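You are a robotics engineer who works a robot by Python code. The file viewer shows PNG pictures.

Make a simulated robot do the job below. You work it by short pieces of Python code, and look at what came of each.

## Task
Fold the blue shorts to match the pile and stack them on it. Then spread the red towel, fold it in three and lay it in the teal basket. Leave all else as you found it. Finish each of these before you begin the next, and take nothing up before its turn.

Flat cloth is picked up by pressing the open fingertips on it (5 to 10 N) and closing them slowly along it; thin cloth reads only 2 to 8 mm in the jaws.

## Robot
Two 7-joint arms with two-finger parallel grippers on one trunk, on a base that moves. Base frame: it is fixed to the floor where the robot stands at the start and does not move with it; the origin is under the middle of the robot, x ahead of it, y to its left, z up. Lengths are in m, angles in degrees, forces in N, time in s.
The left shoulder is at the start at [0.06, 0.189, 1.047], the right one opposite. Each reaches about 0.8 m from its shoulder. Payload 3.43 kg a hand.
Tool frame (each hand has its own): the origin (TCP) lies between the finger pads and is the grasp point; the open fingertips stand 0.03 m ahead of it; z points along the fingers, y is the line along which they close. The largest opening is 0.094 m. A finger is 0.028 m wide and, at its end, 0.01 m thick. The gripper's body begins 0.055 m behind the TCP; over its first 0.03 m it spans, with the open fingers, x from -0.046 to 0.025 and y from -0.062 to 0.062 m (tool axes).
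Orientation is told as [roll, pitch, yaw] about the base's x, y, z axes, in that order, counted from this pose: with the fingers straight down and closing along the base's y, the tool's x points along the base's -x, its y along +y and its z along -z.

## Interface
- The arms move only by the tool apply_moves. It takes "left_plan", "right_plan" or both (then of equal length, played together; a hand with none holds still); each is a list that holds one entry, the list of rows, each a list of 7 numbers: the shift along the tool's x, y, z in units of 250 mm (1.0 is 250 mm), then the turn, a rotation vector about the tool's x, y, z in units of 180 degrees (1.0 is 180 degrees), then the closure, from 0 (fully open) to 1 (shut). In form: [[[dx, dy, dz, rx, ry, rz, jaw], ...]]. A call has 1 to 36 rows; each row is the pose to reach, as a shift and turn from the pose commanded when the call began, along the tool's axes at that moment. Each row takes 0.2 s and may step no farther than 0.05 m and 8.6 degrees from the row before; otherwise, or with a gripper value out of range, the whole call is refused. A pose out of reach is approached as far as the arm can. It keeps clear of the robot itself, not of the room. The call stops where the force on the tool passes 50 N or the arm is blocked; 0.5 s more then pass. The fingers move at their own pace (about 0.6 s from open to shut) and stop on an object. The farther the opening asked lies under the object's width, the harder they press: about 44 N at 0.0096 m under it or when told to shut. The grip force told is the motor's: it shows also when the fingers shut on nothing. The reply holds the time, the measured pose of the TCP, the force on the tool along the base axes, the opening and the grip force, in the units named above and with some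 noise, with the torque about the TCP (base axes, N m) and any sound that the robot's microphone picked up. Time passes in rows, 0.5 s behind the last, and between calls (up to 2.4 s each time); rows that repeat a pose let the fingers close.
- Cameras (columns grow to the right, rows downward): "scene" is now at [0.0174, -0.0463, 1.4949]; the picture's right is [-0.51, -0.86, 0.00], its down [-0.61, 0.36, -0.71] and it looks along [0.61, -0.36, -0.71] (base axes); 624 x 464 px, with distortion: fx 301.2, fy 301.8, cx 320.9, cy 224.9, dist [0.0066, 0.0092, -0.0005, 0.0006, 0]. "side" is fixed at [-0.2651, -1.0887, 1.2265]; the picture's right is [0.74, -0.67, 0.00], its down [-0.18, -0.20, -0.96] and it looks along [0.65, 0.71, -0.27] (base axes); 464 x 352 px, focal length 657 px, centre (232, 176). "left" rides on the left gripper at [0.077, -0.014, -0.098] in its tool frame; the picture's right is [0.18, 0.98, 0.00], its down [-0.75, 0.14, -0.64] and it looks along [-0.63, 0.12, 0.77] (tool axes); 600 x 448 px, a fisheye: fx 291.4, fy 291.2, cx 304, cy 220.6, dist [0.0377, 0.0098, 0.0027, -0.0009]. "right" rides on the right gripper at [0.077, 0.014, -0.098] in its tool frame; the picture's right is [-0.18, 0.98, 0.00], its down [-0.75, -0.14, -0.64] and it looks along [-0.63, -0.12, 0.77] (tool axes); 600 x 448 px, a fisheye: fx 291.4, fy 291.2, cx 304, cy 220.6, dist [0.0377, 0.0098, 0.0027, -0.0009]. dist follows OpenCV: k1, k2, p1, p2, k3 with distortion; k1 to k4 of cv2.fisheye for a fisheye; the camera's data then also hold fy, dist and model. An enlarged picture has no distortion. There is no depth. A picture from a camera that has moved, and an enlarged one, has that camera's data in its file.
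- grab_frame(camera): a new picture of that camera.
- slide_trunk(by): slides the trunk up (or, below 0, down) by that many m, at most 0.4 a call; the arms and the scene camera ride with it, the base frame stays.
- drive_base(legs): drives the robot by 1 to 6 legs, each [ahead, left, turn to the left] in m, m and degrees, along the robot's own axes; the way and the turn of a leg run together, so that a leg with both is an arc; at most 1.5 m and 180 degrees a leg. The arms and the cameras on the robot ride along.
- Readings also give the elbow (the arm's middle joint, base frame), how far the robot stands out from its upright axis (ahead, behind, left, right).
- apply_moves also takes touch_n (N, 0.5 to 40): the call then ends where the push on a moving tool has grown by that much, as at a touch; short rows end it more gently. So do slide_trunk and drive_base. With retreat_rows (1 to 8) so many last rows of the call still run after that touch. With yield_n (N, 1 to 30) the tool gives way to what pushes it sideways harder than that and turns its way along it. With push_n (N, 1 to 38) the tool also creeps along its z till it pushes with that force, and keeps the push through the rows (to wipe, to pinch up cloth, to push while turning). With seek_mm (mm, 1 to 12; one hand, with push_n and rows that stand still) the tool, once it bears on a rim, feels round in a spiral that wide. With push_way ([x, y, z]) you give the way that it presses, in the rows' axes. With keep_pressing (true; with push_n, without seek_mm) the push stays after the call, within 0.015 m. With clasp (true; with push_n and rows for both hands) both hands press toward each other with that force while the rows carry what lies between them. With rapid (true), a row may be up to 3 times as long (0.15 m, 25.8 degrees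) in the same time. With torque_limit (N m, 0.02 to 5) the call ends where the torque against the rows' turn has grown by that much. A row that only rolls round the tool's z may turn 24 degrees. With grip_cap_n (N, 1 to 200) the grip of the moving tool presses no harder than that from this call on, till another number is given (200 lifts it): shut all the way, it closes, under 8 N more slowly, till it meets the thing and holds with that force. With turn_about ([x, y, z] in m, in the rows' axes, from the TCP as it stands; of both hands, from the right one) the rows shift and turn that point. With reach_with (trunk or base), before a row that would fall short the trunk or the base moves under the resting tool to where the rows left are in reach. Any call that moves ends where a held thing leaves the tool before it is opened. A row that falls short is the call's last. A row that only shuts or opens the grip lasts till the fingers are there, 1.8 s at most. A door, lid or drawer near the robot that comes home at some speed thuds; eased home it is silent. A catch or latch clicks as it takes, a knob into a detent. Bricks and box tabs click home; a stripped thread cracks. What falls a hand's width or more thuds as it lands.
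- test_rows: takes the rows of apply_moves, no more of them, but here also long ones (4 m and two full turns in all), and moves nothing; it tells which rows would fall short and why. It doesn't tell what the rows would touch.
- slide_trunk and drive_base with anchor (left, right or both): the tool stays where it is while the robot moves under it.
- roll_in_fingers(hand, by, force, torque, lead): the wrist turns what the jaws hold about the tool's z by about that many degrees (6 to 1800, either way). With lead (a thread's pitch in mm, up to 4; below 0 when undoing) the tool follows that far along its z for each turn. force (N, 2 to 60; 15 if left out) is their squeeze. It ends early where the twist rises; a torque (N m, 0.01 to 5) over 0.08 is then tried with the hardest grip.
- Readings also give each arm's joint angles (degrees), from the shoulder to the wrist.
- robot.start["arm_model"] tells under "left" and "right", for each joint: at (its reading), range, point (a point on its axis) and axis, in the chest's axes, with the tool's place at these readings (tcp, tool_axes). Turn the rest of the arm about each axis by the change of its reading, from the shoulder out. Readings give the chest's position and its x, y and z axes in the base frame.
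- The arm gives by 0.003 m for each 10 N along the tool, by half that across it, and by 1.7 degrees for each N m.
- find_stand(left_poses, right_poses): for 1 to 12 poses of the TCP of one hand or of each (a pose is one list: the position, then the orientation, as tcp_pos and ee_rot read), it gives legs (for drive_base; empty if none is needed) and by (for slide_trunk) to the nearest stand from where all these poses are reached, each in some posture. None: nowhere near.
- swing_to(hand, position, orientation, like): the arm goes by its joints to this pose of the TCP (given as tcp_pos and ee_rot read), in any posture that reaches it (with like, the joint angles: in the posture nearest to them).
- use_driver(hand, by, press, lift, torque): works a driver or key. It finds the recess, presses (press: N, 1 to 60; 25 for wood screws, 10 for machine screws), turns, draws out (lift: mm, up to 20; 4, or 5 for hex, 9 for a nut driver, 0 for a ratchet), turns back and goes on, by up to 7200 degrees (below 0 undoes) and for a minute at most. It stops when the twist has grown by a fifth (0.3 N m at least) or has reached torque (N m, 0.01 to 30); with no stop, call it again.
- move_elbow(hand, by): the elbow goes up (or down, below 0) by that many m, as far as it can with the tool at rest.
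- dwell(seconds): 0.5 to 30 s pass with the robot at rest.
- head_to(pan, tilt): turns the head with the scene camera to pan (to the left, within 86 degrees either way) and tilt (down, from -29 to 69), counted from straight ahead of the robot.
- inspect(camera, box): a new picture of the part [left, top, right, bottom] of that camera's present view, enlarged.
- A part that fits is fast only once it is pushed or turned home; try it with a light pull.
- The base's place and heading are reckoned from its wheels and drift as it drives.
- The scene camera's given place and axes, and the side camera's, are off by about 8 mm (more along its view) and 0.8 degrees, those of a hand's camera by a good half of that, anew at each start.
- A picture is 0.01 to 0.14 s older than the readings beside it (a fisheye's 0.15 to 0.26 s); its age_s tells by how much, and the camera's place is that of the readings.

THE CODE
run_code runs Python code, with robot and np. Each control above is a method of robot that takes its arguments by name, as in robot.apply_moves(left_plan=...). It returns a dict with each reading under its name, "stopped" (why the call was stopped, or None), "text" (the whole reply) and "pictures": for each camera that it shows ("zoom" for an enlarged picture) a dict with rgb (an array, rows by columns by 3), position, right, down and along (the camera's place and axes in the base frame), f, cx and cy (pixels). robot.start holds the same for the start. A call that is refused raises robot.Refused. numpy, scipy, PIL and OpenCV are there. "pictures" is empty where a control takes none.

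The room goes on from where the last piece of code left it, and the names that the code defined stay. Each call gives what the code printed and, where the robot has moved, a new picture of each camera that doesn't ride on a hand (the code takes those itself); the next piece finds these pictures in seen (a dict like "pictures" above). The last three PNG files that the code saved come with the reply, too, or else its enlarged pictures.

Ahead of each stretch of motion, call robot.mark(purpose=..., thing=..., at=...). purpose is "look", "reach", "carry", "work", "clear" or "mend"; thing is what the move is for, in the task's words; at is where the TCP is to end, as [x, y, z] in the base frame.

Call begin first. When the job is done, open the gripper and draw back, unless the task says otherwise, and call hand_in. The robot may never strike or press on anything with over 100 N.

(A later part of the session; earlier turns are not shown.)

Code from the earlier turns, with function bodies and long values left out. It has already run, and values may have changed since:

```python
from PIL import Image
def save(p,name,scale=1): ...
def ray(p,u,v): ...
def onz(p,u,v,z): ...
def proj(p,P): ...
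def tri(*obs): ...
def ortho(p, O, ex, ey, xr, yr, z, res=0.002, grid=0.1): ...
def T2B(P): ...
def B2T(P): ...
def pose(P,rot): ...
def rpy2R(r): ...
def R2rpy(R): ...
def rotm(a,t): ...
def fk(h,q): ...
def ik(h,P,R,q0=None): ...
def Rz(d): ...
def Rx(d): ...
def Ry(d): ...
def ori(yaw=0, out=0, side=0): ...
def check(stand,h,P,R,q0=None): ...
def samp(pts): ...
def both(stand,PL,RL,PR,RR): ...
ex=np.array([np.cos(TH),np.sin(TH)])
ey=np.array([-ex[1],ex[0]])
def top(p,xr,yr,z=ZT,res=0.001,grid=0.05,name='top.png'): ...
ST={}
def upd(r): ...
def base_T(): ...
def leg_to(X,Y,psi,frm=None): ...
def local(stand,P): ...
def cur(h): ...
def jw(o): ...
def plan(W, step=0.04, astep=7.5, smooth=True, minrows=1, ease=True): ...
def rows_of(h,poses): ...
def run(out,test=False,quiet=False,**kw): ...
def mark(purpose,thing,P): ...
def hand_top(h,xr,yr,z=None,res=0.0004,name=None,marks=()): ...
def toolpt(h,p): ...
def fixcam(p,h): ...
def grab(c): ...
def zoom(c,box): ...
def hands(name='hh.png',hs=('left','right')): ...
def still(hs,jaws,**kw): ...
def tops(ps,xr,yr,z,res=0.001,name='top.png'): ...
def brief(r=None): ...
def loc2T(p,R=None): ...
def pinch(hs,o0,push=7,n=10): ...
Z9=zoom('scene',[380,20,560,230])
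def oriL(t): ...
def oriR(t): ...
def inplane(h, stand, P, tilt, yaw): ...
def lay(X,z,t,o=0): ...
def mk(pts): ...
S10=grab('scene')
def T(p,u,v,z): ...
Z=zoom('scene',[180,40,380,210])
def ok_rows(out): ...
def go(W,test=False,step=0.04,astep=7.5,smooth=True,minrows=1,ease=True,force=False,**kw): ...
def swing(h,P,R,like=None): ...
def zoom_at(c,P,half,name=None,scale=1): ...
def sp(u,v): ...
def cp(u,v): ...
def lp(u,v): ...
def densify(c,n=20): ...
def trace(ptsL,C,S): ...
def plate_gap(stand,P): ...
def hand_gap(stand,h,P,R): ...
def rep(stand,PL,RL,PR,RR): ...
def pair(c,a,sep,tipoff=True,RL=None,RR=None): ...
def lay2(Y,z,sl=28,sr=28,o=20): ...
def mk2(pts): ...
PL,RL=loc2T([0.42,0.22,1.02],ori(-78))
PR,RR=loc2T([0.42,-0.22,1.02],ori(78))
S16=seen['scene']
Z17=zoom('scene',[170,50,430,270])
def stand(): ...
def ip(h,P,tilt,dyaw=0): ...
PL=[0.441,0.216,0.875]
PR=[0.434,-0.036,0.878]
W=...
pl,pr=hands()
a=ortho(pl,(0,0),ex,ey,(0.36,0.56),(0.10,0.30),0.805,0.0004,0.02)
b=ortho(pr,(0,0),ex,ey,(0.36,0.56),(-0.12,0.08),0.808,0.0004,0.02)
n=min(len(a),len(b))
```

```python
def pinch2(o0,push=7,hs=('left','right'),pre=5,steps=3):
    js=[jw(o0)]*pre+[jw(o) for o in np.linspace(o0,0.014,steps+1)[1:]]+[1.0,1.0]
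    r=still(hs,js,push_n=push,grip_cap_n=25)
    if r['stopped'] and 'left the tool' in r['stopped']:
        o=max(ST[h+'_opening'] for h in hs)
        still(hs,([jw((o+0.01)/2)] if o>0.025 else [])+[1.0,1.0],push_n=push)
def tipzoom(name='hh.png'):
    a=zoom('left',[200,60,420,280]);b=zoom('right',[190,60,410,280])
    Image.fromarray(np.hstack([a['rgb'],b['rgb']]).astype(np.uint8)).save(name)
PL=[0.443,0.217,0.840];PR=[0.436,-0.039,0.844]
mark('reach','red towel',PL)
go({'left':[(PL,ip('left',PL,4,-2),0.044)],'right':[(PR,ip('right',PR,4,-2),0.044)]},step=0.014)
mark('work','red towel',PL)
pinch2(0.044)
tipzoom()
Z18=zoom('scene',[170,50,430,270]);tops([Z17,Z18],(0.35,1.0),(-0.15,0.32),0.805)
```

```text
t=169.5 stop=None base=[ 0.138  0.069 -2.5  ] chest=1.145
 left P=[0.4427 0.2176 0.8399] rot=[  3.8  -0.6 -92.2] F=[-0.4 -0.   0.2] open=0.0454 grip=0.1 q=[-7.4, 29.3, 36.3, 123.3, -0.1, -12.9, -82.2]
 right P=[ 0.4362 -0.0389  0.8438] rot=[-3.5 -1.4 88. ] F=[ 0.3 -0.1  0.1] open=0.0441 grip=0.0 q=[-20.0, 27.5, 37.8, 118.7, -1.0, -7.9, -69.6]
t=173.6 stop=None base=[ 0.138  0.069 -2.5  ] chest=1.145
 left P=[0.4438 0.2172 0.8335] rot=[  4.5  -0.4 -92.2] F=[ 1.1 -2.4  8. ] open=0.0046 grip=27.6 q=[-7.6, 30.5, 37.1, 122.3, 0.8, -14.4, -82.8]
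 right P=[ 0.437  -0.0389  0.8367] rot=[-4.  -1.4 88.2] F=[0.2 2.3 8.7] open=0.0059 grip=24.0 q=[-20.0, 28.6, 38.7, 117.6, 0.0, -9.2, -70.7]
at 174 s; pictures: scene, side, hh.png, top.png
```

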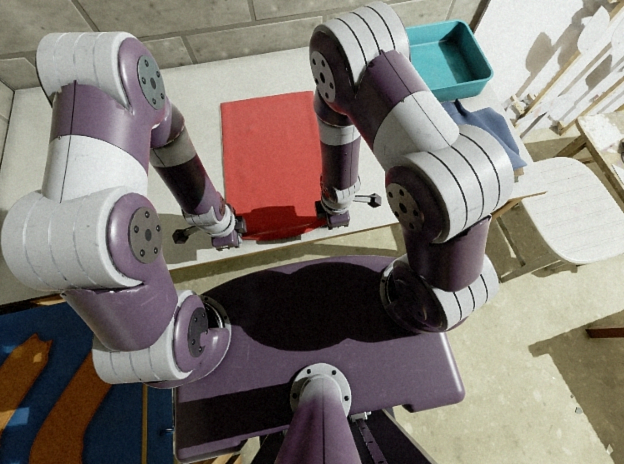

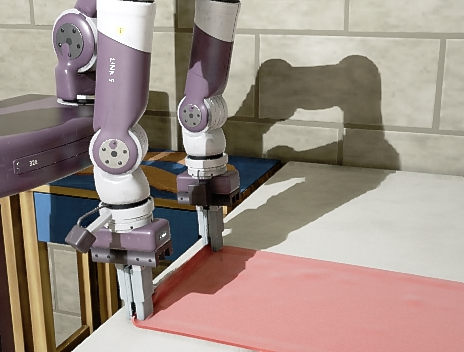

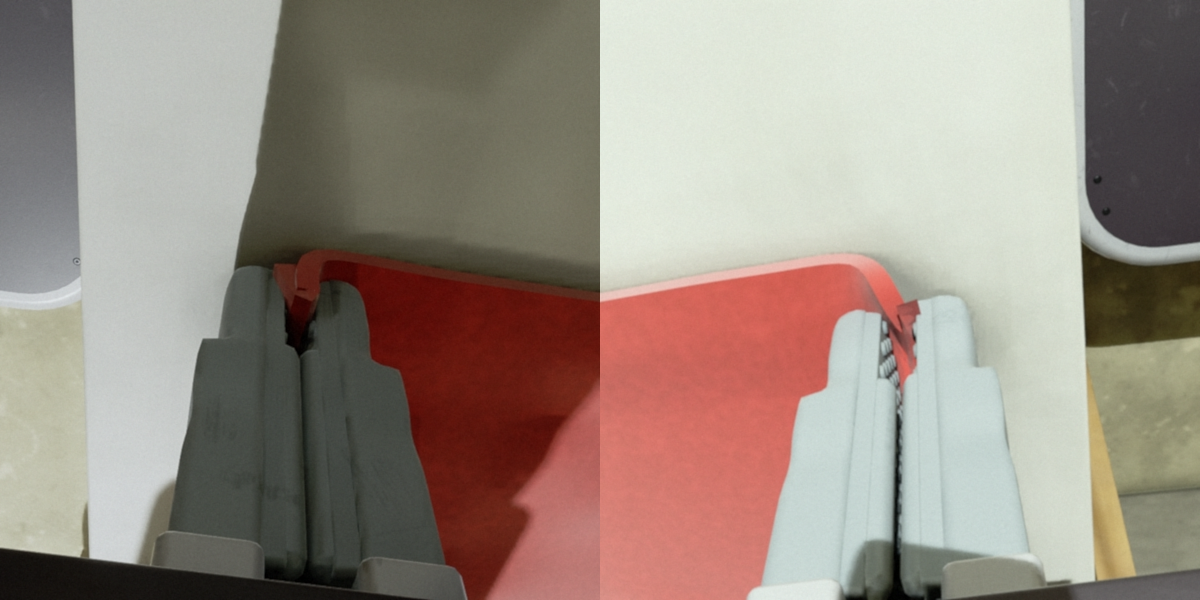

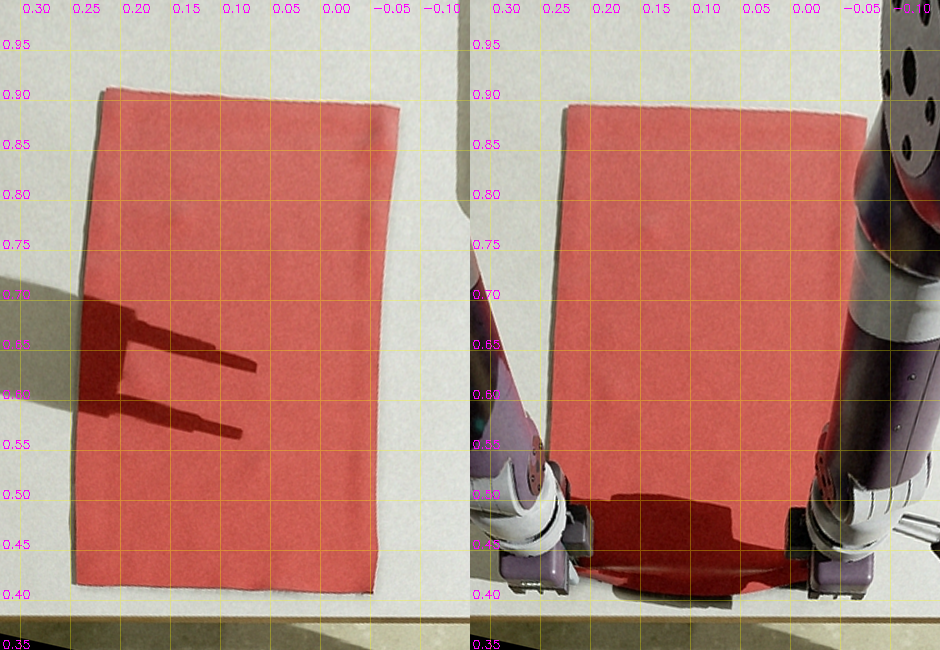

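```python
mark('work','red towel',[0.716,0.207,0.848])
def two(X,z,t,YL_=0.217,YR_=-0.039,dx=0.007,o=0,dyaw=-2):
    PL=[X,YL_,z];PR=[X-dx,YR_,z+0.003]
    return (PL,ip('left',PL,t,dyaw),o),(PR,ip('right',PR,t,dyaw),o)
def mk3(pts,**kw):
    a=[two(*p,**kw) for p in pts];return {'left':[x[0] for x in a],'right':[x[1] for x in a]}
go(mk3([(0.452,0.87,2),(0.478,0.91,0)]),step=0.018)
upd(robot.drive_base(legs=[[0.19,0,0]]));brief()
pl,pr=hands();Z19=zoom('scene',[150,80,440,290]);tops([pl,Z19,pr],(0.5,1.0),(-0.15,0.3),0.806)
for t in(-15,-20,-25):
    a,b=two(0.716,0.848,t,0.207,-0.05);rep(stand(),a[0],a[1],b[0],b[1])
```

```text
t=175.8 stop=None base=[ 0.138  0.069 -2.5  ] chest=1.144
 left P=[0.4768 0.2175 0.9069] rot=[ -0.5   0.  -92.2] F=[-0.4 -0.7 -0.4] open=0.0046 grip=27.2 q=[-6.2, 20.0, 28.5, 121.4, 0.2, 10.6, -83.6]
 right P=[ 0.4711 -0.039   0.9105] rot=[ 0.   0.  88.1] F=[ 0.   0.2 -0.1] open=0.0055 grip=22.3 q=[-18.0, 20.9, 27.7, 118.0, -0.2, 13.3, -72.4]
t=178.0 stop=None base=[ 0.328  0.063 -2.3  ] chest=1.144
 left P=[0.6707 0.2091 0.9074] rot=[ -0.5   0.  -92.2] F=[-0.3 -0.5 -0.2] open=0.0046 grip=27.8 q=[-6.4, 20.0, 28.5, 121.4, 0.2, 10.6, -83.5]
 right P=[ 0.6648 -0.047   0.9101] rot=[-0.   0.1 88.1] F=[-0.2  0.3 -0.3] open=0.0055 grip=22.2 q=[-18.0, 21.0, 27.8, 118.1, -0.2, 13.1, -72.3]
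[ 0.33  0.06 -2.3   1.14] L [ -5.  38.  33.  91.  -0.  34. -85.] e0/0 pg0.194 | R [-15.  39.  31.  88.   0.  36. -75.] e0/0 pg0.188 gap0.24
[ 0.33  0.06 -2.3   1.14] L [ -5.  41.  31.  87.  -0.  41. -85.] e0/0 pg0.201 | R [-15.  43.  29.  85.   0.  43. -76.] e0/0 pg0.195 gap0.23
[ 0.33  0.06 -2.3   1.14] L [ -5.  45.  28.  84.  -0.  48. -85.] e0/0 pg0.208 | R [-15.  47.  27.  81.   0.  51. -76.] e0/0 pg0.202 gap0.23
at 178 s; pictures: scene, side, hh.png, top.png
```

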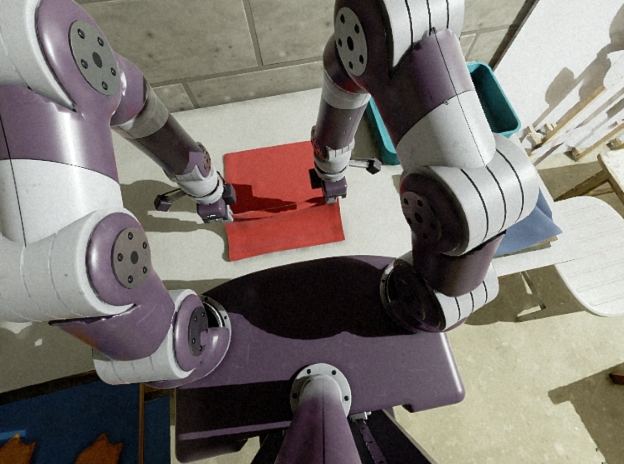

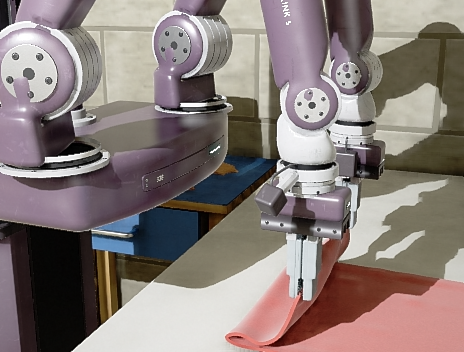

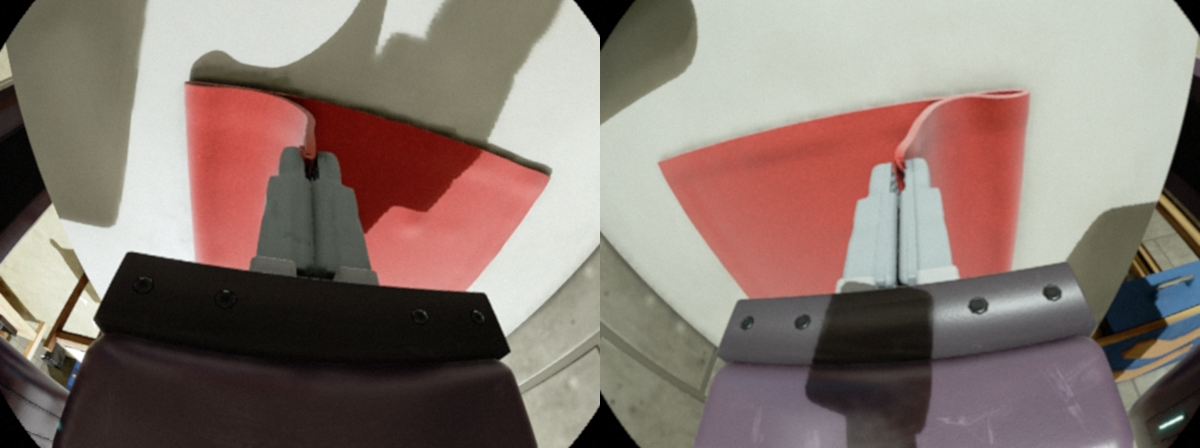

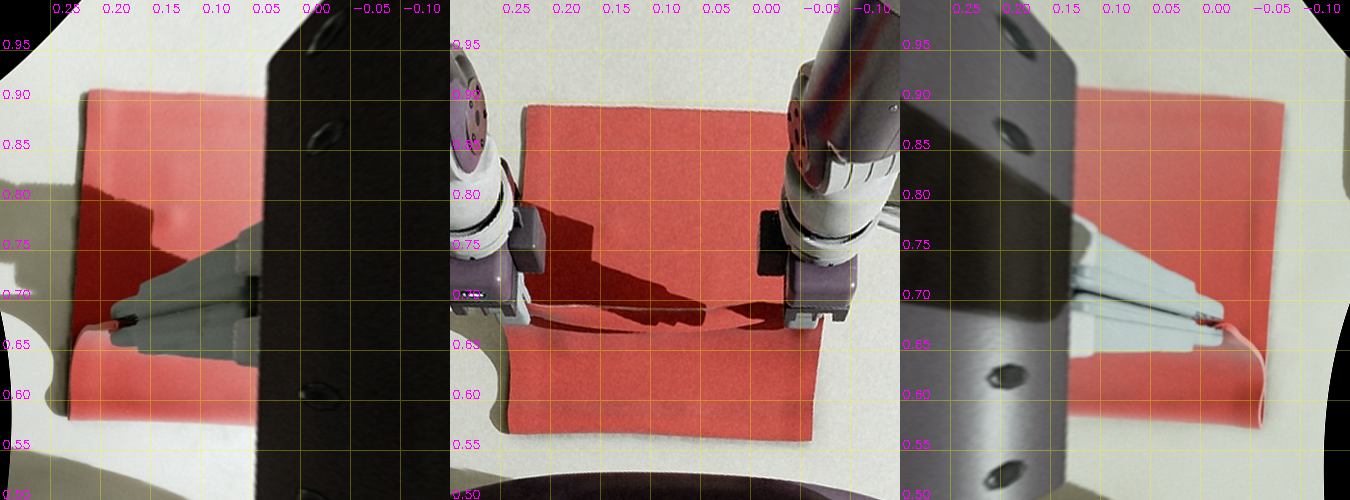

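```python
kw=dict(YL_=0.206,YR_=-0.051,dx=0.008)
mark('work','red towel',[0.715,0.206,0.847])
go(mk3([(0.70,0.878,-12),(0.715,0.848,-22)],**kw),step=0.015,astep=5)
tipzoom('h1.png')
mark('clear','red towel',[0.78,0.2,0.9])
still(('left','right'),[jw(0.024)])
W=mk3([(0.738,0.856,-22),(0.765,0.885,-15)],o=0.026,**kw)
PL=[0.885,0.193,0.885];PR=[0.875,-0.064,0.888]
W['left'].append((PL,ip('left',PL,0,-2),0.044));W['right'].append((PR,ip('right',PR,0,-2),0.044))
if go(W,test=True,step=0.025): go(W,step=0.025)
pl,pr=hands();Z20=zoom('scene',[150,80,440,290]);tops([pl,Z20,pr],(0.5,1.0),(-0.15,0.3),0.806)
```

```text
t=179.7 stop=None base=[ 0.328  0.063 -2.3  ] chest=1.144
 left P=[0.7151 0.2055 0.8482] rot=[-21.7   1.8 -92.5] F=[-1.1 -1.9  1.1] open=0.0046 grip=26.7 q=[-5.6, 46.5, 20.4, 94.2, 0.5, 40.6, -84.6]
 right P=[ 0.7072 -0.0505  0.8506] rot=[21.1  5.  89.8] F=[ 0.3  2.  -0.5] open=0.0053 grip=22.0 q=[-15.5, 47.7, 19.6, 91.2, 0.2, 43.2, -76.0]
t=184.9 stop=None base=[ 0.328  0.063 -2.3  ] chest=1.144
 left P=[0.7152 0.2061 0.8478] rot=[-21.7   1.8 -93. ] F=[-0.8  0.3  0. ] open=0.0245 grip=0.1 q=[-5.6, 46.5, 20.4, 94.1, 0.3, 40.7, -84.9]
 right P=[ 0.7076 -0.0512  0.8511] rot=[21.6  4.9 89.9] F=[ 0.1 -0.5 -0.7] open=0.0243 grip=0.2 q=[-15.2, 47.9, 19.3, 90.8, 0.3, 43.9, -76.4]
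8 rows; every row is in reach
t=187.1 stop=None base=[ 0.328  0.063 -2.3  ] chest=1.144
 left P=[0.8853 0.1934 0.8846] rot=[  0.    0.  -91.9] F=[-0.2 -0.1  0.1] open=0.0445 grip=0.0 q=[-4.3, 53.7, 11.7, 73.9, 0.0, 40.6, -85.1]
 right P=[ 0.8746 -0.0626  0.8883] rot=[-0.1  0.4 88.3] F=[0.  0.  0.1] open=0.0445 grip=0.0 q=[-10.0, 54.3, 11.2, 72.1, -0.7, 42.2, -80.3]
at 187 s; pictures: scene, side, h1.png, hh.png, top.png
```

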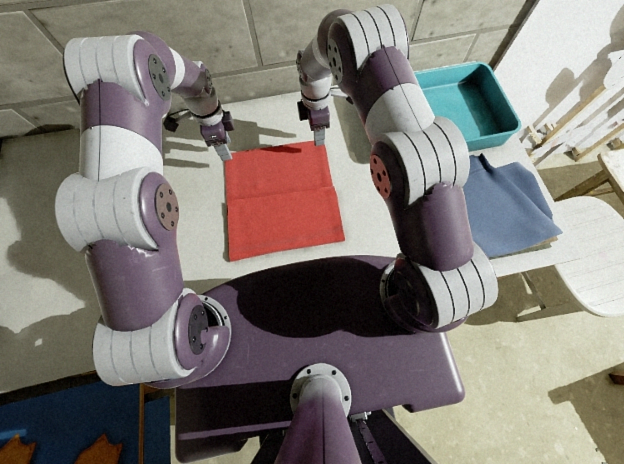

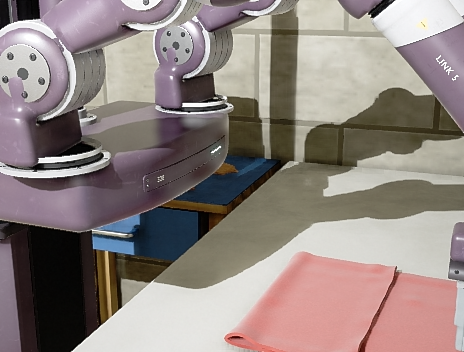

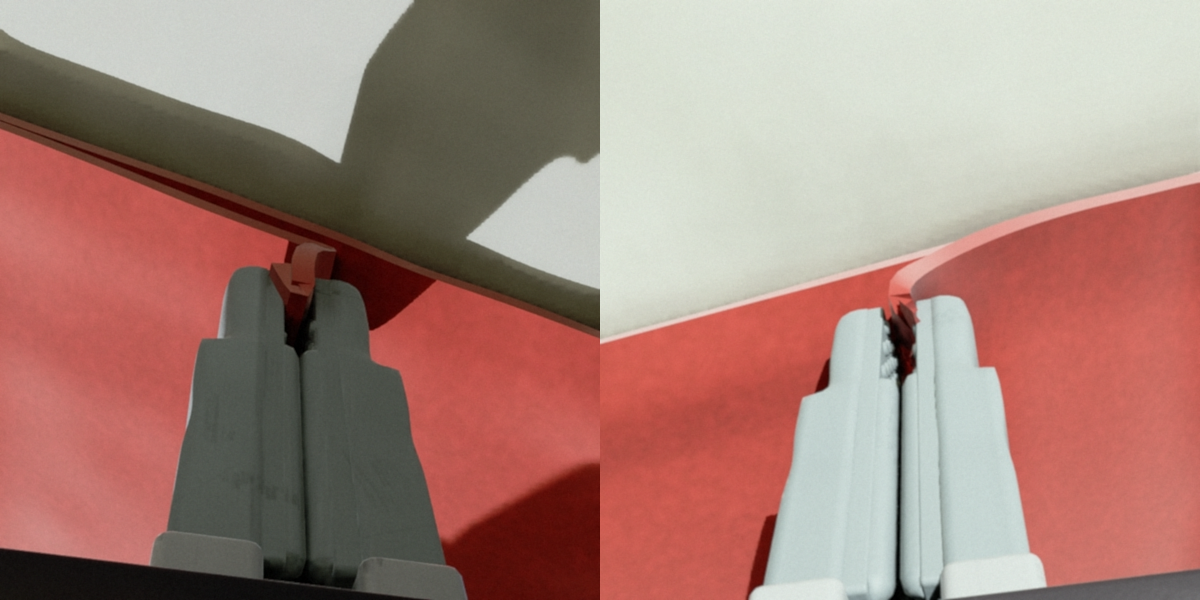

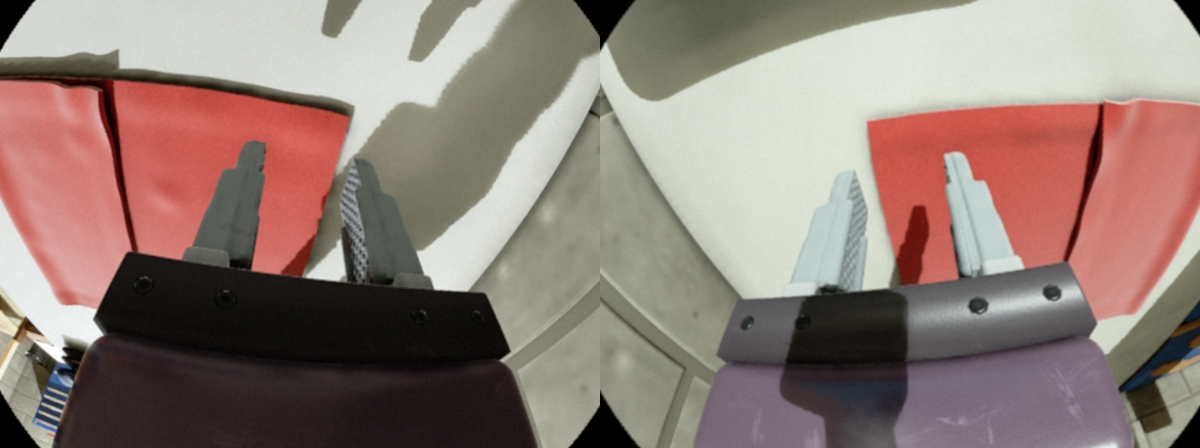

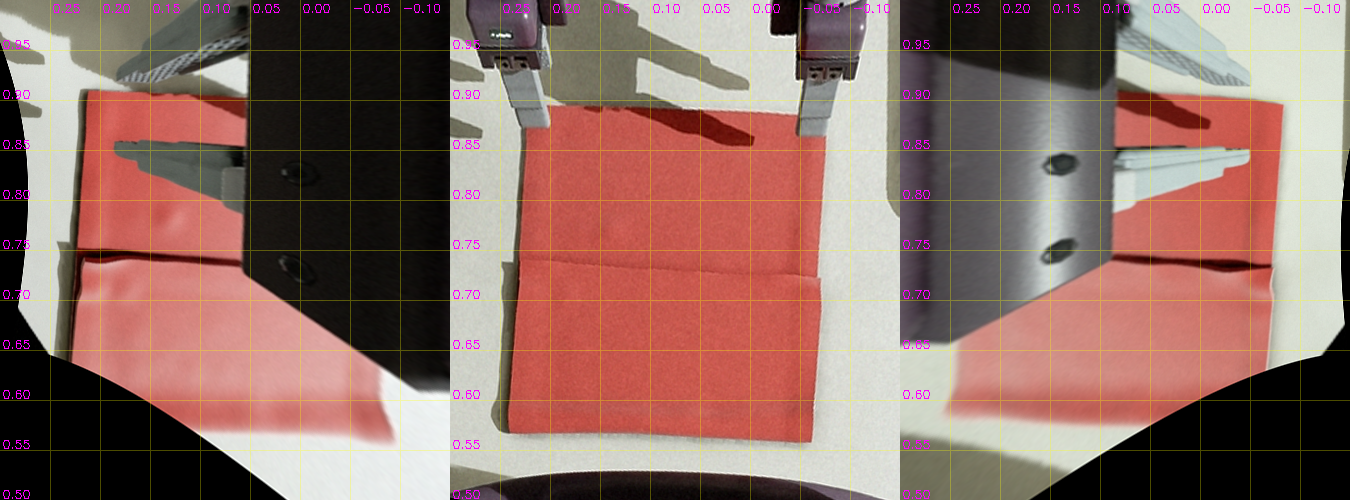

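```python
PL=[0.899,0.194,0.840];PR=[0.887,-0.066,0.844]
mark('reach','red towel',PL)
go({'left':[(PL,ip('left',PL,-4,-2),0.044)],'right':[(PR,ip('right',PR,-4,-2),0.044)]},step=0.014)
mark('work','red towel',PL)
pinch2(0.044)
tipzoom()
pl,pr=grab('left'),grab('right');Z21=zoom('scene',[150,80,440,290]);tops([pl,Z21,pr],(0.5,1.0),(-0.15,0.3),0.81)
for t in(15,20,25):
    a,b=two(0.625,0.858,t,0.209,-0.05);rep(stand(),a[0],a[1],b[0],b[1])
```

```text
t=189.1 stop=None base=[ 0.328  0.063 -2.3  ] chest=1.144
 left P=[0.8994 0.1945 0.8407] rot=[ -4.2   0.6 -91.9] F=[-0.4 -0.   0. ] open=0.0445 grip=0.1 q=[-4.1, 65.7, 8.5, 62.3, -0.4, 47.5, -85.0]
 right P=[ 0.8881 -0.0658  0.845 ] rot=[ 4.   0.7 88. ] F=[-0.2 -0.4 -0.2] open=0.0445 grip=0.1 q=[-9.3, 66.2, 8.0, 60.8, -0.1, 48.8, -81.1]
t=193.4 stop=None base=[ 0.328  0.063 -2.3  ] chest=1.144
 left P=[0.8989 0.1946 0.8345] rot=[ -4.2   0.4 -92. ] F=[-1.3 -0.   6.6] open=0.0047 grip=27.7 q=[-4.0, 67.0, 8.4, 61.1, -0.1, 47.6, -85.4]
 right P=[ 0.8868 -0.0661  0.8398] rot=[ 4.   0.3 87.8] F=[-1.7 -0.7  6.6] open=0.0046 grip=27.8 q=[-9.1, 67.0, 8.2, 60.2, 0.3, 48.6, -81.4]
[ 0.33  0.06 -2.3   1.14] L [ -8.  10.  58. 121.   0. -23. -82.] e0/0 pg0.055 | R [-20.  11.  56. 119.  -0. -21. -71.] e0/0 pg0.063 gap0.26
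[ 0.33  0.06 -2.3   1.14] L [ -8.   8.  62. 121.   0. -31. -82.] e0/0 pg0.038 | R [-20.   9.  60. 119.  -0. -28. -71.] e0/0 pg0.053 gap0.26
[ 0.33  0.06 -2.3   1.14] L [ -8.   7.  67. 121.   0. -39. -83.] e0/0 pg0.022 | R [-20.   8.  64. 119.  -0. -36. -72.] e0/0 pg0.037 gap0.26
at 193 s; pictures: scene, side, hh.png, top.png
```

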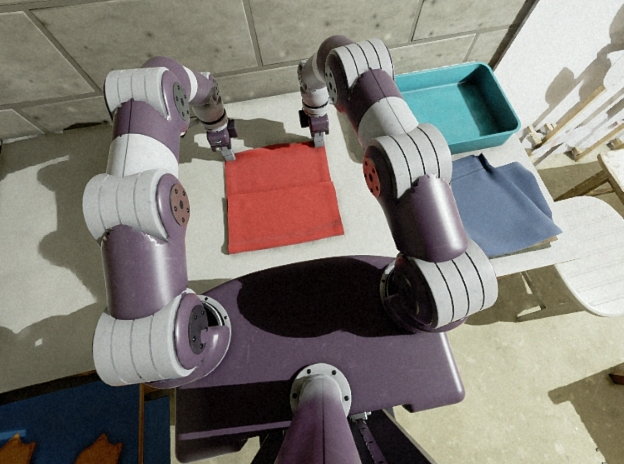

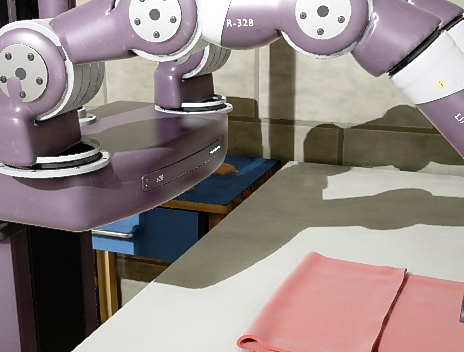

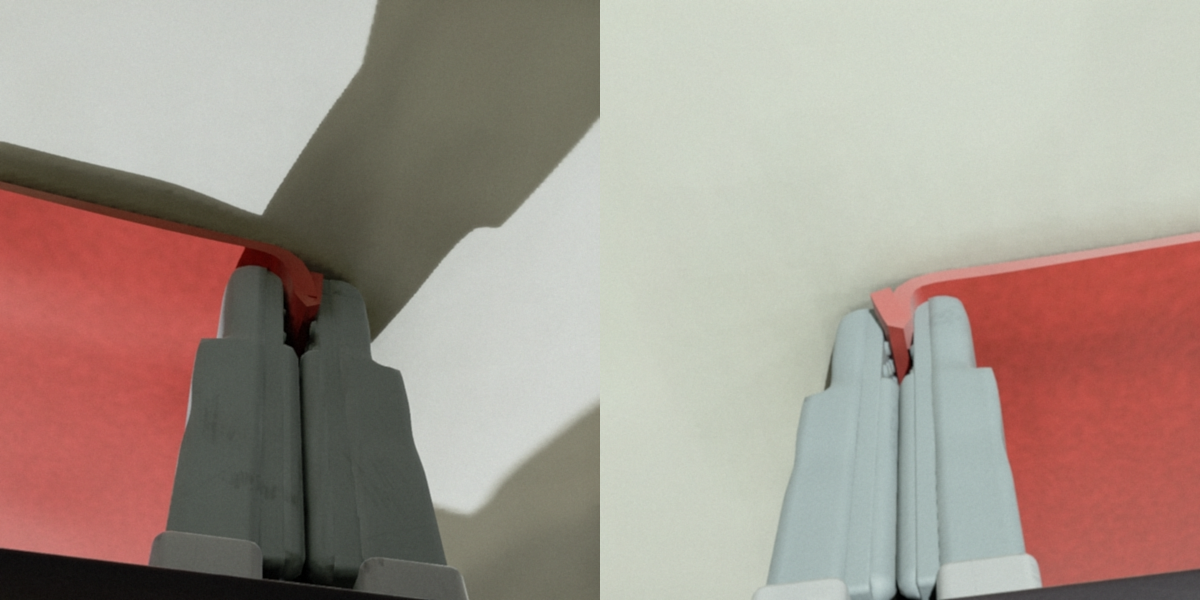

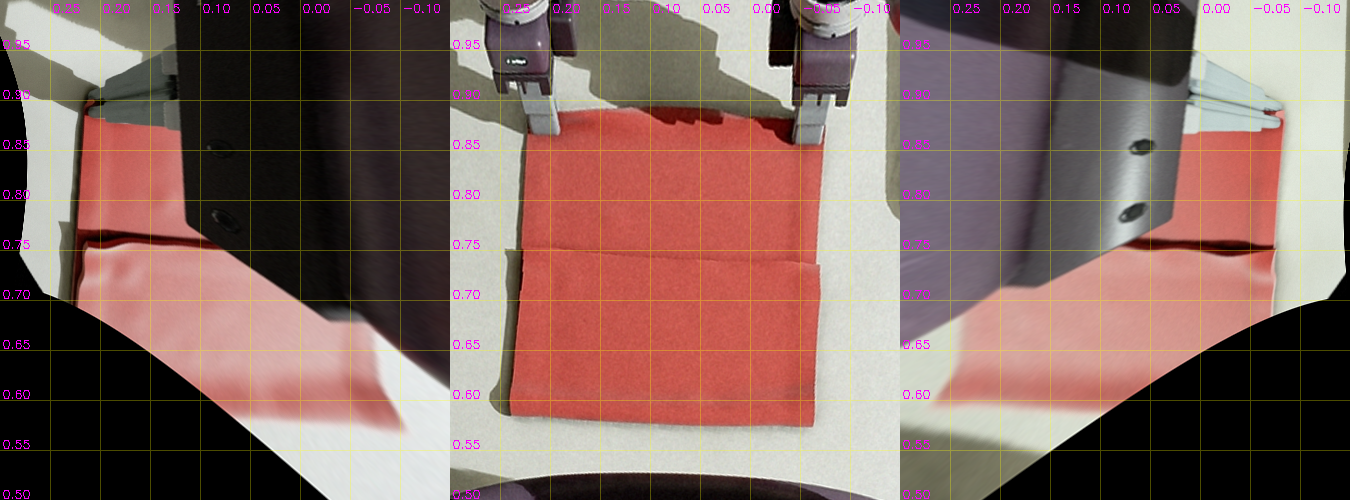

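```python
mark('work','red towel',[0.63,0.211,0.856])
pts=[(0.884,0.875,-2,0.0),(0.833,0.928,3,0.2),(0.762,0.948,8,0.5),(0.694,0.928,13,0.8),(0.647,0.888,17,0.95),(0.630,0.856,19,1.0)]
a=[two(X,z,t,0.1946+0.0165*f,-0.066+0.018*f,0.011) for X,z,t,f in pts]
W={'left':[x[0] for x in a],'right':[x[1] for x in a]}
if go(W,test=True,step=0.02): go(W,step=0.02)
pl,pr=hands();Z22=zoom('scene',[150,80,440,290]);tops([pl,Z22,pr],(0.5,0.9),(-0.15,0.3),0.812)
```

```text
19 rows; every row is in reach
t=197.8 stop=None base=[ 0.328  0.063 -2.3  ] chest=1.144
 left P=[0.6297 0.2102 0.8524] rot=[ 18.6  -2.2 -92.6] F=[-0.1 -0.4  0.2] open=0.0046 grip=27.2 q=[-8.1, 8.1, 63.2, 118.9, 1.1, -29.1, -82.7]
 right P=[ 0.6192 -0.0488  0.8547] rot=[-18.   -6.   90.1] F=[0.6 0.7 0.3] open=0.0044 grip=27.8 q=[-20.4, 18.4, 50.3, 124.4, 0.0, -32.1, -71.2]
at 198 s; pictures: scene, side, hh.png, top.png
```

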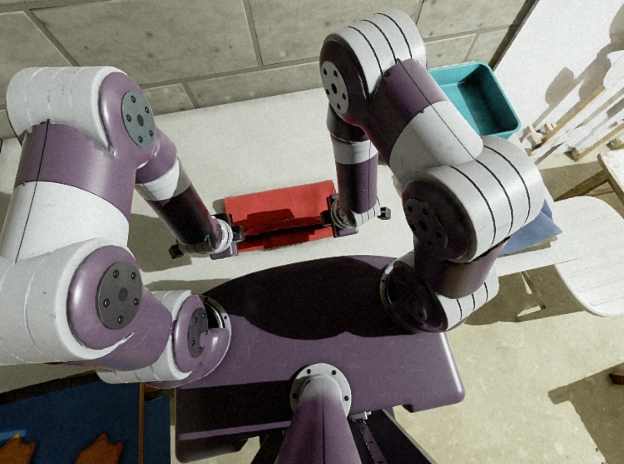

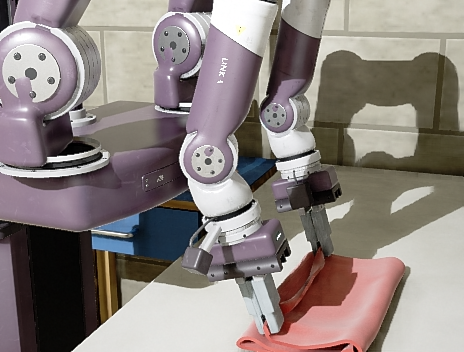

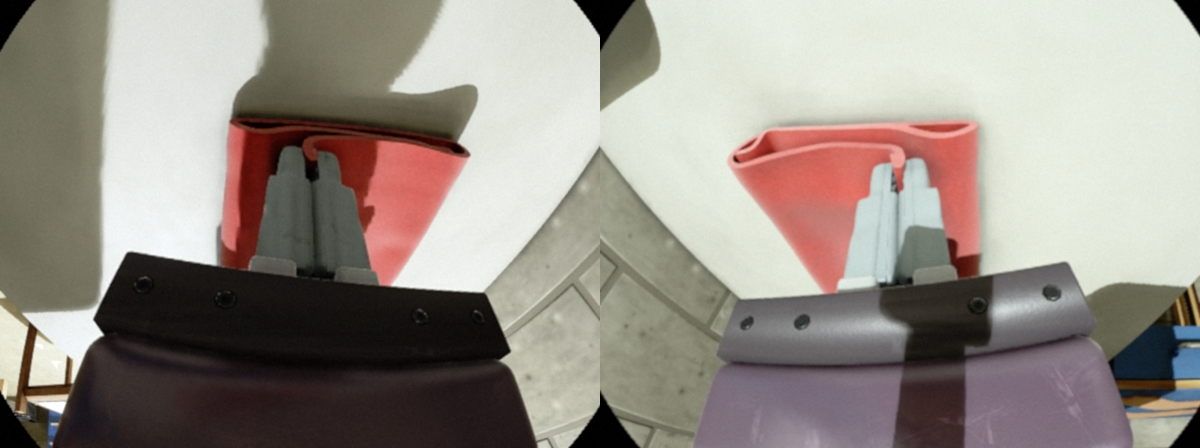

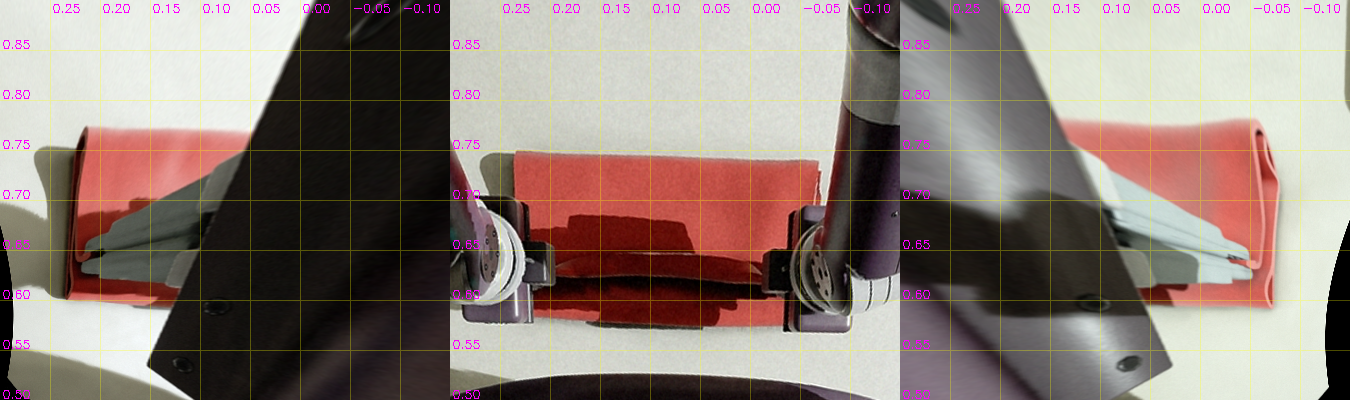

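```python
kw=dict(YL_=0.2105,YR_=-0.0485,dx=0.011)
mark('clear','red towel',[0.612,0.21,0.905])
still(('left','right'),[jw(0.024)])
W=mk3([(0.607,0.862,14),(0.603,0.885,8)],o=0.026,**kw)
a=two(0.612,0.905,3,o=0.06,**kw);W['left'].append(a[0]);W['right'].append(a[1])
if go(W,test=True,step=0.016): go(W,step=0.016)
pl,pr=hands();Z22=zoom('scene',[150,80,440,290]);tops([pl,Z22,pr],(0.5,0.9),(-0.15,0.3),0.812)
D22=zoom('side',[210,220,430,351]);save(D22,'zs.png',2)
```

```text
t=198.3 stop=None base=[ 0.328  0.063 -2.3  ] chest=1.144
 left P=[0.6291 0.2106 0.8528] rot=[ 19.   -2.3 -92.6] F=[-0.1 -0.5  0.1] open=0.0236 grip=0.1 q=[-8.0, 7.9, 63.5, 119.1, 0.9, -29.8, -82.6]
 right P=[ 0.619  -0.0485  0.8551] rot=[-18.   -6.   90.1] F=[0.4 0.5 0.4] open=0.0243 grip=0.1 q=[-20.5, 18.4, 50.2, 124.4, 0.0, -31.9, -71.2]
5 rows; every row is in reach
t=200.0 stop=None base=[ 0.328  0.063 -2.3  ] chest=1.148
 left P=[0.6124 0.2099 0.9045] rot=[  2.5  -0.3 -92.3] F=[-0.5 -0.5 -0.1] open=0.0595 grip=0.0 q=[-8.6, 8.8, 41.6, 128.2, 3.4, -1.3, -84.6]
 right P=[ 0.6007 -0.049   0.9073] rot=[-2.8 -1.1 88.3] F=[ 0.  -0.1 -0.1] open=0.0599 grip=0.1 q=[-21.8, 12.7, 36.0, 129.2, 1.6, -0.9, -70.6]
at 200 s; pictures: scene, side, hh.png, top.png, zs.png
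```

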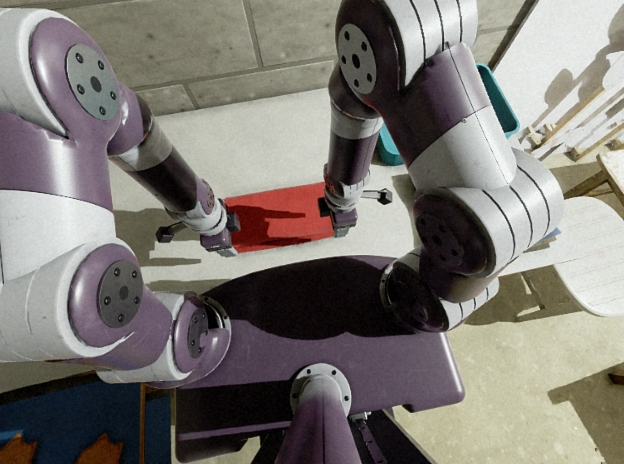

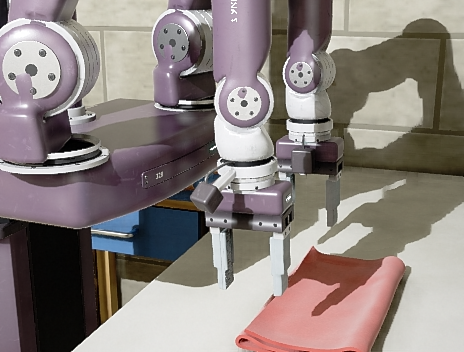

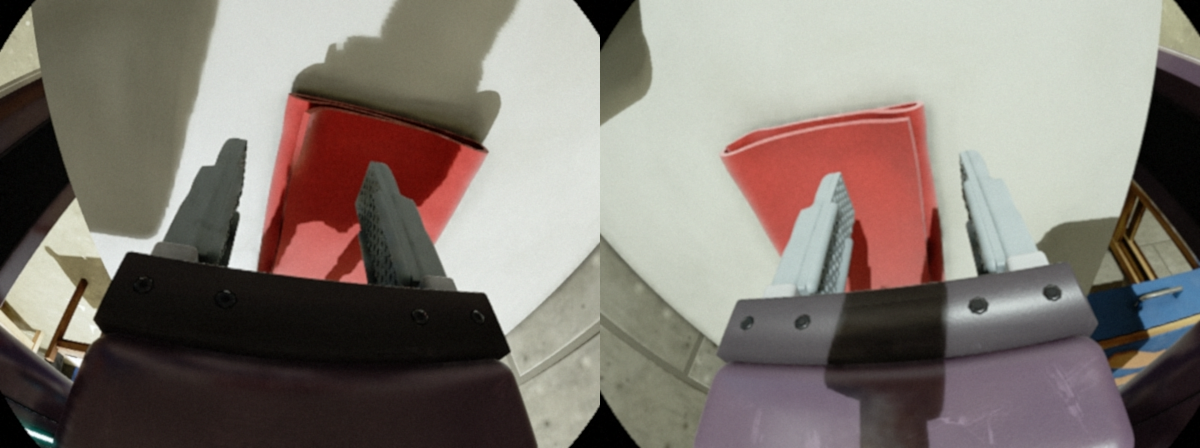

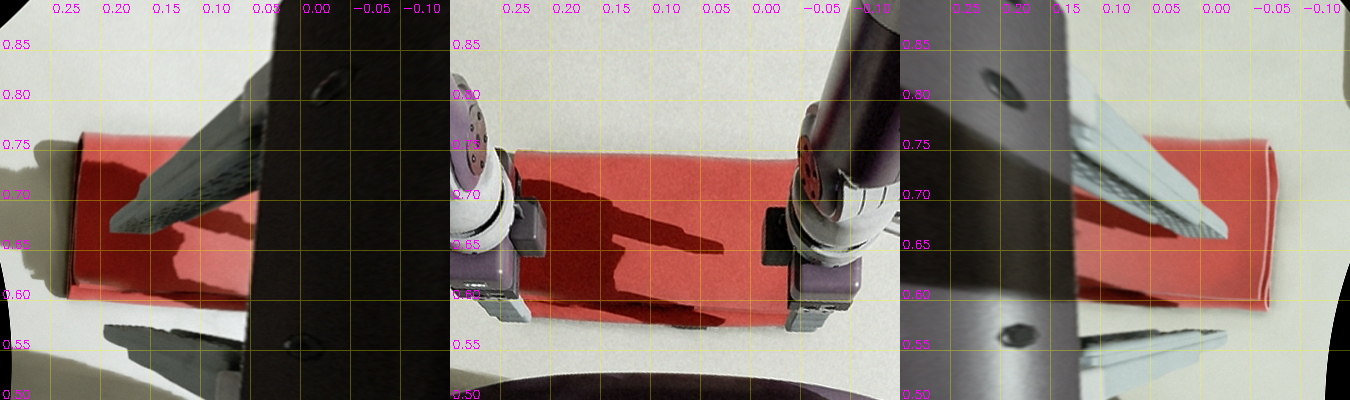

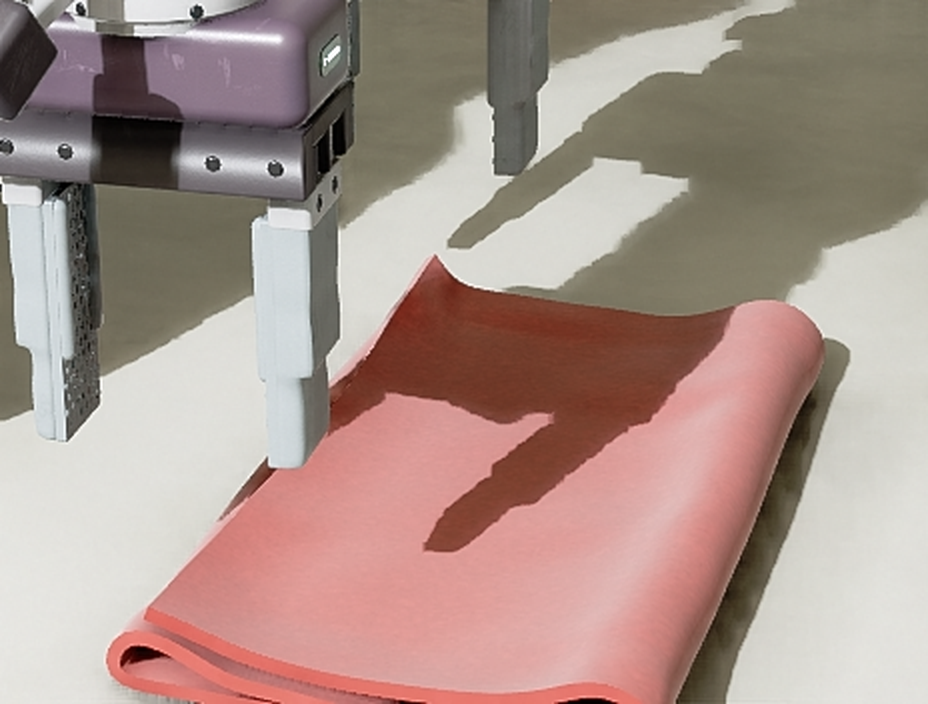

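```python
# rim lines seen from two stands
for zz in(0.865,0.875,0.885,0.895):
    print(zz,'near',T(Z,350/1.3,117/1.3,zz),T(Z9,450/1.5,288/1.5,zz),'far',T(Z9,350/1.5,72/1.5,zz),T(S10,260,13,zz))
kw=dict(YL_=0.203,YR_=-0.040,dx=0.009)
mark('reach','red towel',[0.615,0.203,0.845])
go(mk3([(0.615,0.85,7)],o=0.058,**kw),step=0.014)
mark('work','red towel',[0.615,0.203,0.84])
pinch2(0.058,push=8,steps=4)
tipzoom()
D23=zoom('side',[210,220,430,351]);save(D23,'zs.png',2)
```

```text
0.865 near [ 0.733 -0.411  0.865] [ 0.73  -0.511  0.865] far [ 1.002 -0.509  0.865] [ 1.007 -0.425  0.865]
0.875 near [ 0.721 -0.411  0.875] [ 0.722 -0.504  0.875] far [ 0.99  -0.502  0.875] [ 0.992 -0.425  0.875]
0.885 near [ 0.71  -0.412  0.885] [ 0.715 -0.496  0.885] far [ 0.978 -0.494  0.885] [ 0.977 -0.425  0.885]
0.895 near [ 0.699 -0.413  0.895] [ 0.707 -0.489  0.895] far [ 0.967 -0.487  0.895] [ 0.961 -0.426  0.895]
t=201.2 stop=None base=[ 0.328  0.063 -2.3  ] chest=1.145
 left P=[0.6157 0.2035 0.85  ] rot=[  7.2  -1.2 -91.8] F=[-0.5 -0.4  0. ] open=0.0595 grip=0.1 q=[-10.2, 16.1, 51.3, 121.3, 0.8, -16.2, -79.8]
 right P=[ 0.6067 -0.04    0.854 ] rot=[-6.3 -2.7 88. ] F=[0.3 0.1 0.2] open=0.0599 grip=0.0 q=[-23.2, 23.7, 39.6, 125.0, -0.2, -15.2, -67.0]
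t=205.5 stop=None base=[ 0.328  0.063 -2.3  ] chest=1.145
 left P=[0.6179 0.2024 0.8386] rot=[  7.7  -1.  -92. ] F=[ 0.2 -1.7  8.9] open=0.0131 grip=22.3 q=[-10.5, 18.5, 52.5, 119.1, 1.5, -17.8, -80.4]
 right P=[ 0.6086 -0.039   0.8417] rot=[-7.2 -2.9 88.1] F=[1.8 1.1 8.5] open=0.0154 grip=23.5 q=[-23.4, 26.0, 41.1, 122.9, 0.4, -17.8, -67.4]
at 205 s; pictures: scene, side, hh.png, zs.png
```

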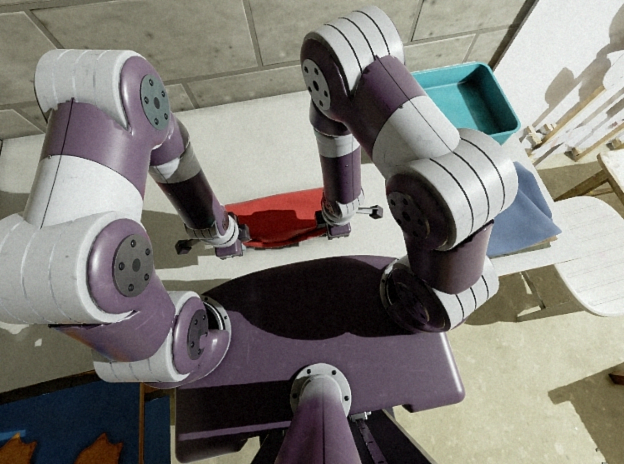

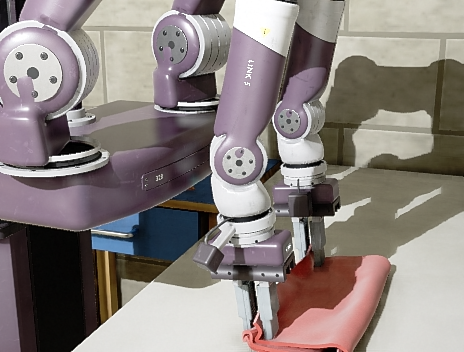

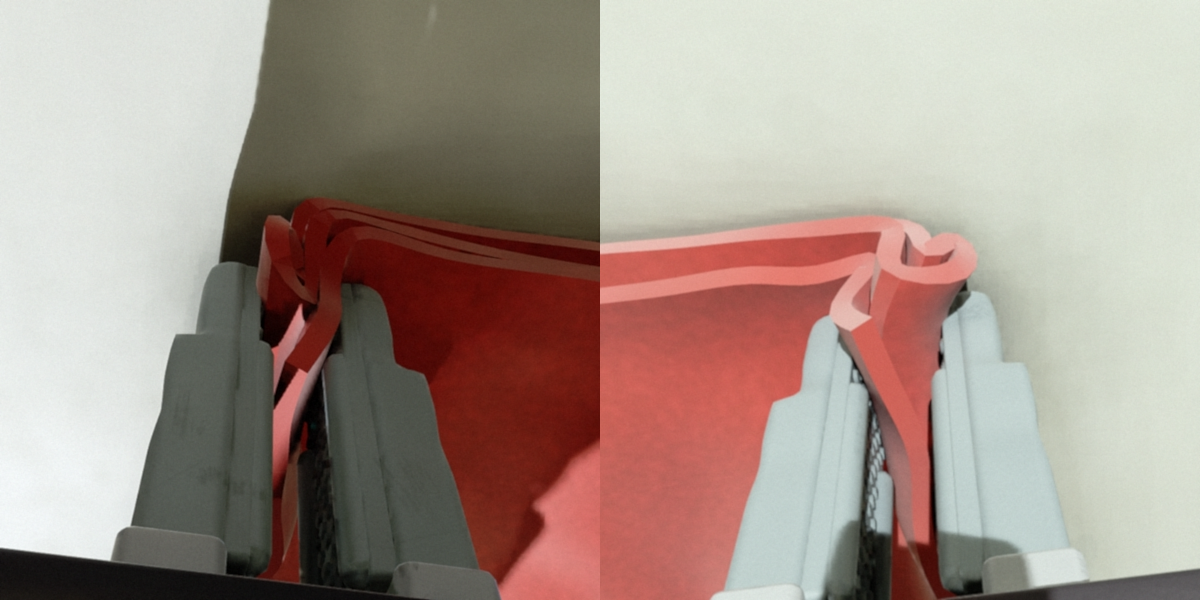

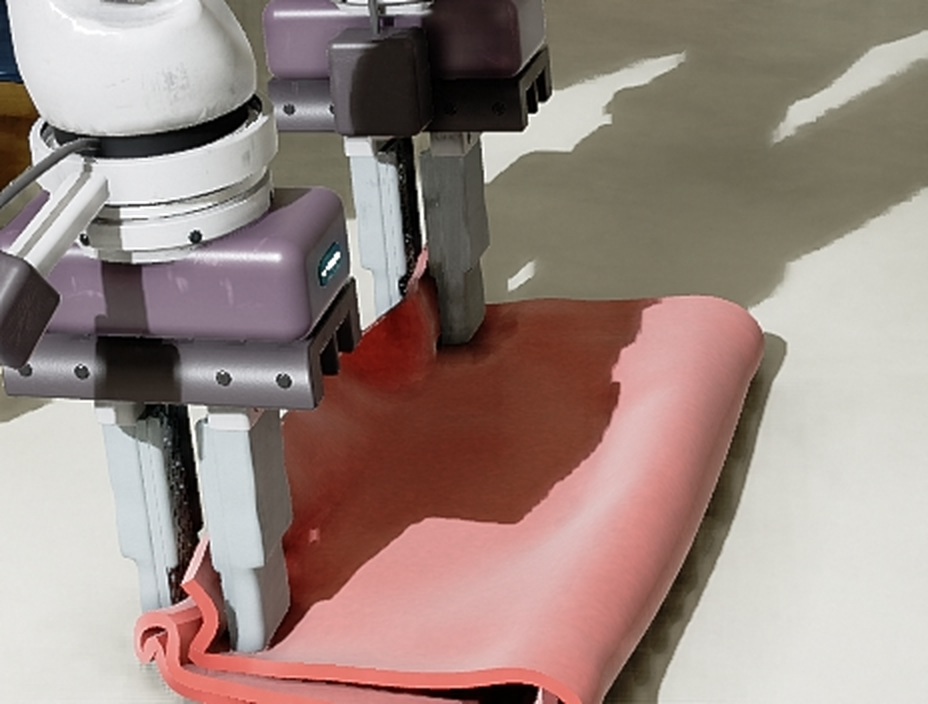

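```python
kw=dict(YL_=0.2024,YR_=-0.039,dx=0.009)
mark('carry','red towel',[0.86,0.19,1.08])
a=[two(0.65,0.90,8,**kw),two(0.72,0.985,12,0.199,-0.042,0.008),two(0.84,1.075,20,0.194,-0.047,0.009)]
W={'left':[x[0] for x in a],'right':[x[1] for x in a]}
if go(W,test=True,step=0.025): go(W,step=0.025)
hands('h1.png');D24=grab('side');save(D24,'d.png')
```

```text
14 rows; every row is in reach
t=208.8 stop=None base=[ 0.328  0.063 -2.3  ] chest=1.144
 left P=[0.8411 0.1957 1.0696] rot=[ 19.2  -2.1 -92.5] F=[-0.3 -1.  -0.6] open=0.0104 grip=24.1 q=[-4.5, 13.1, 19.4, 98.2, 0.9, 29.9, -85.8]
 right P=[ 0.8325 -0.0466  1.0733] rot=[-19.1  -3.5  89.2] F=[ 0.4  1.3 -0.2] open=0.0120 grip=21.1 q=[-12.5, 17.1, 14.2, 98.4, -0.5, 30.8, -78.1]
at 210 s; pictures: scene, side, h1.png, d.png
```

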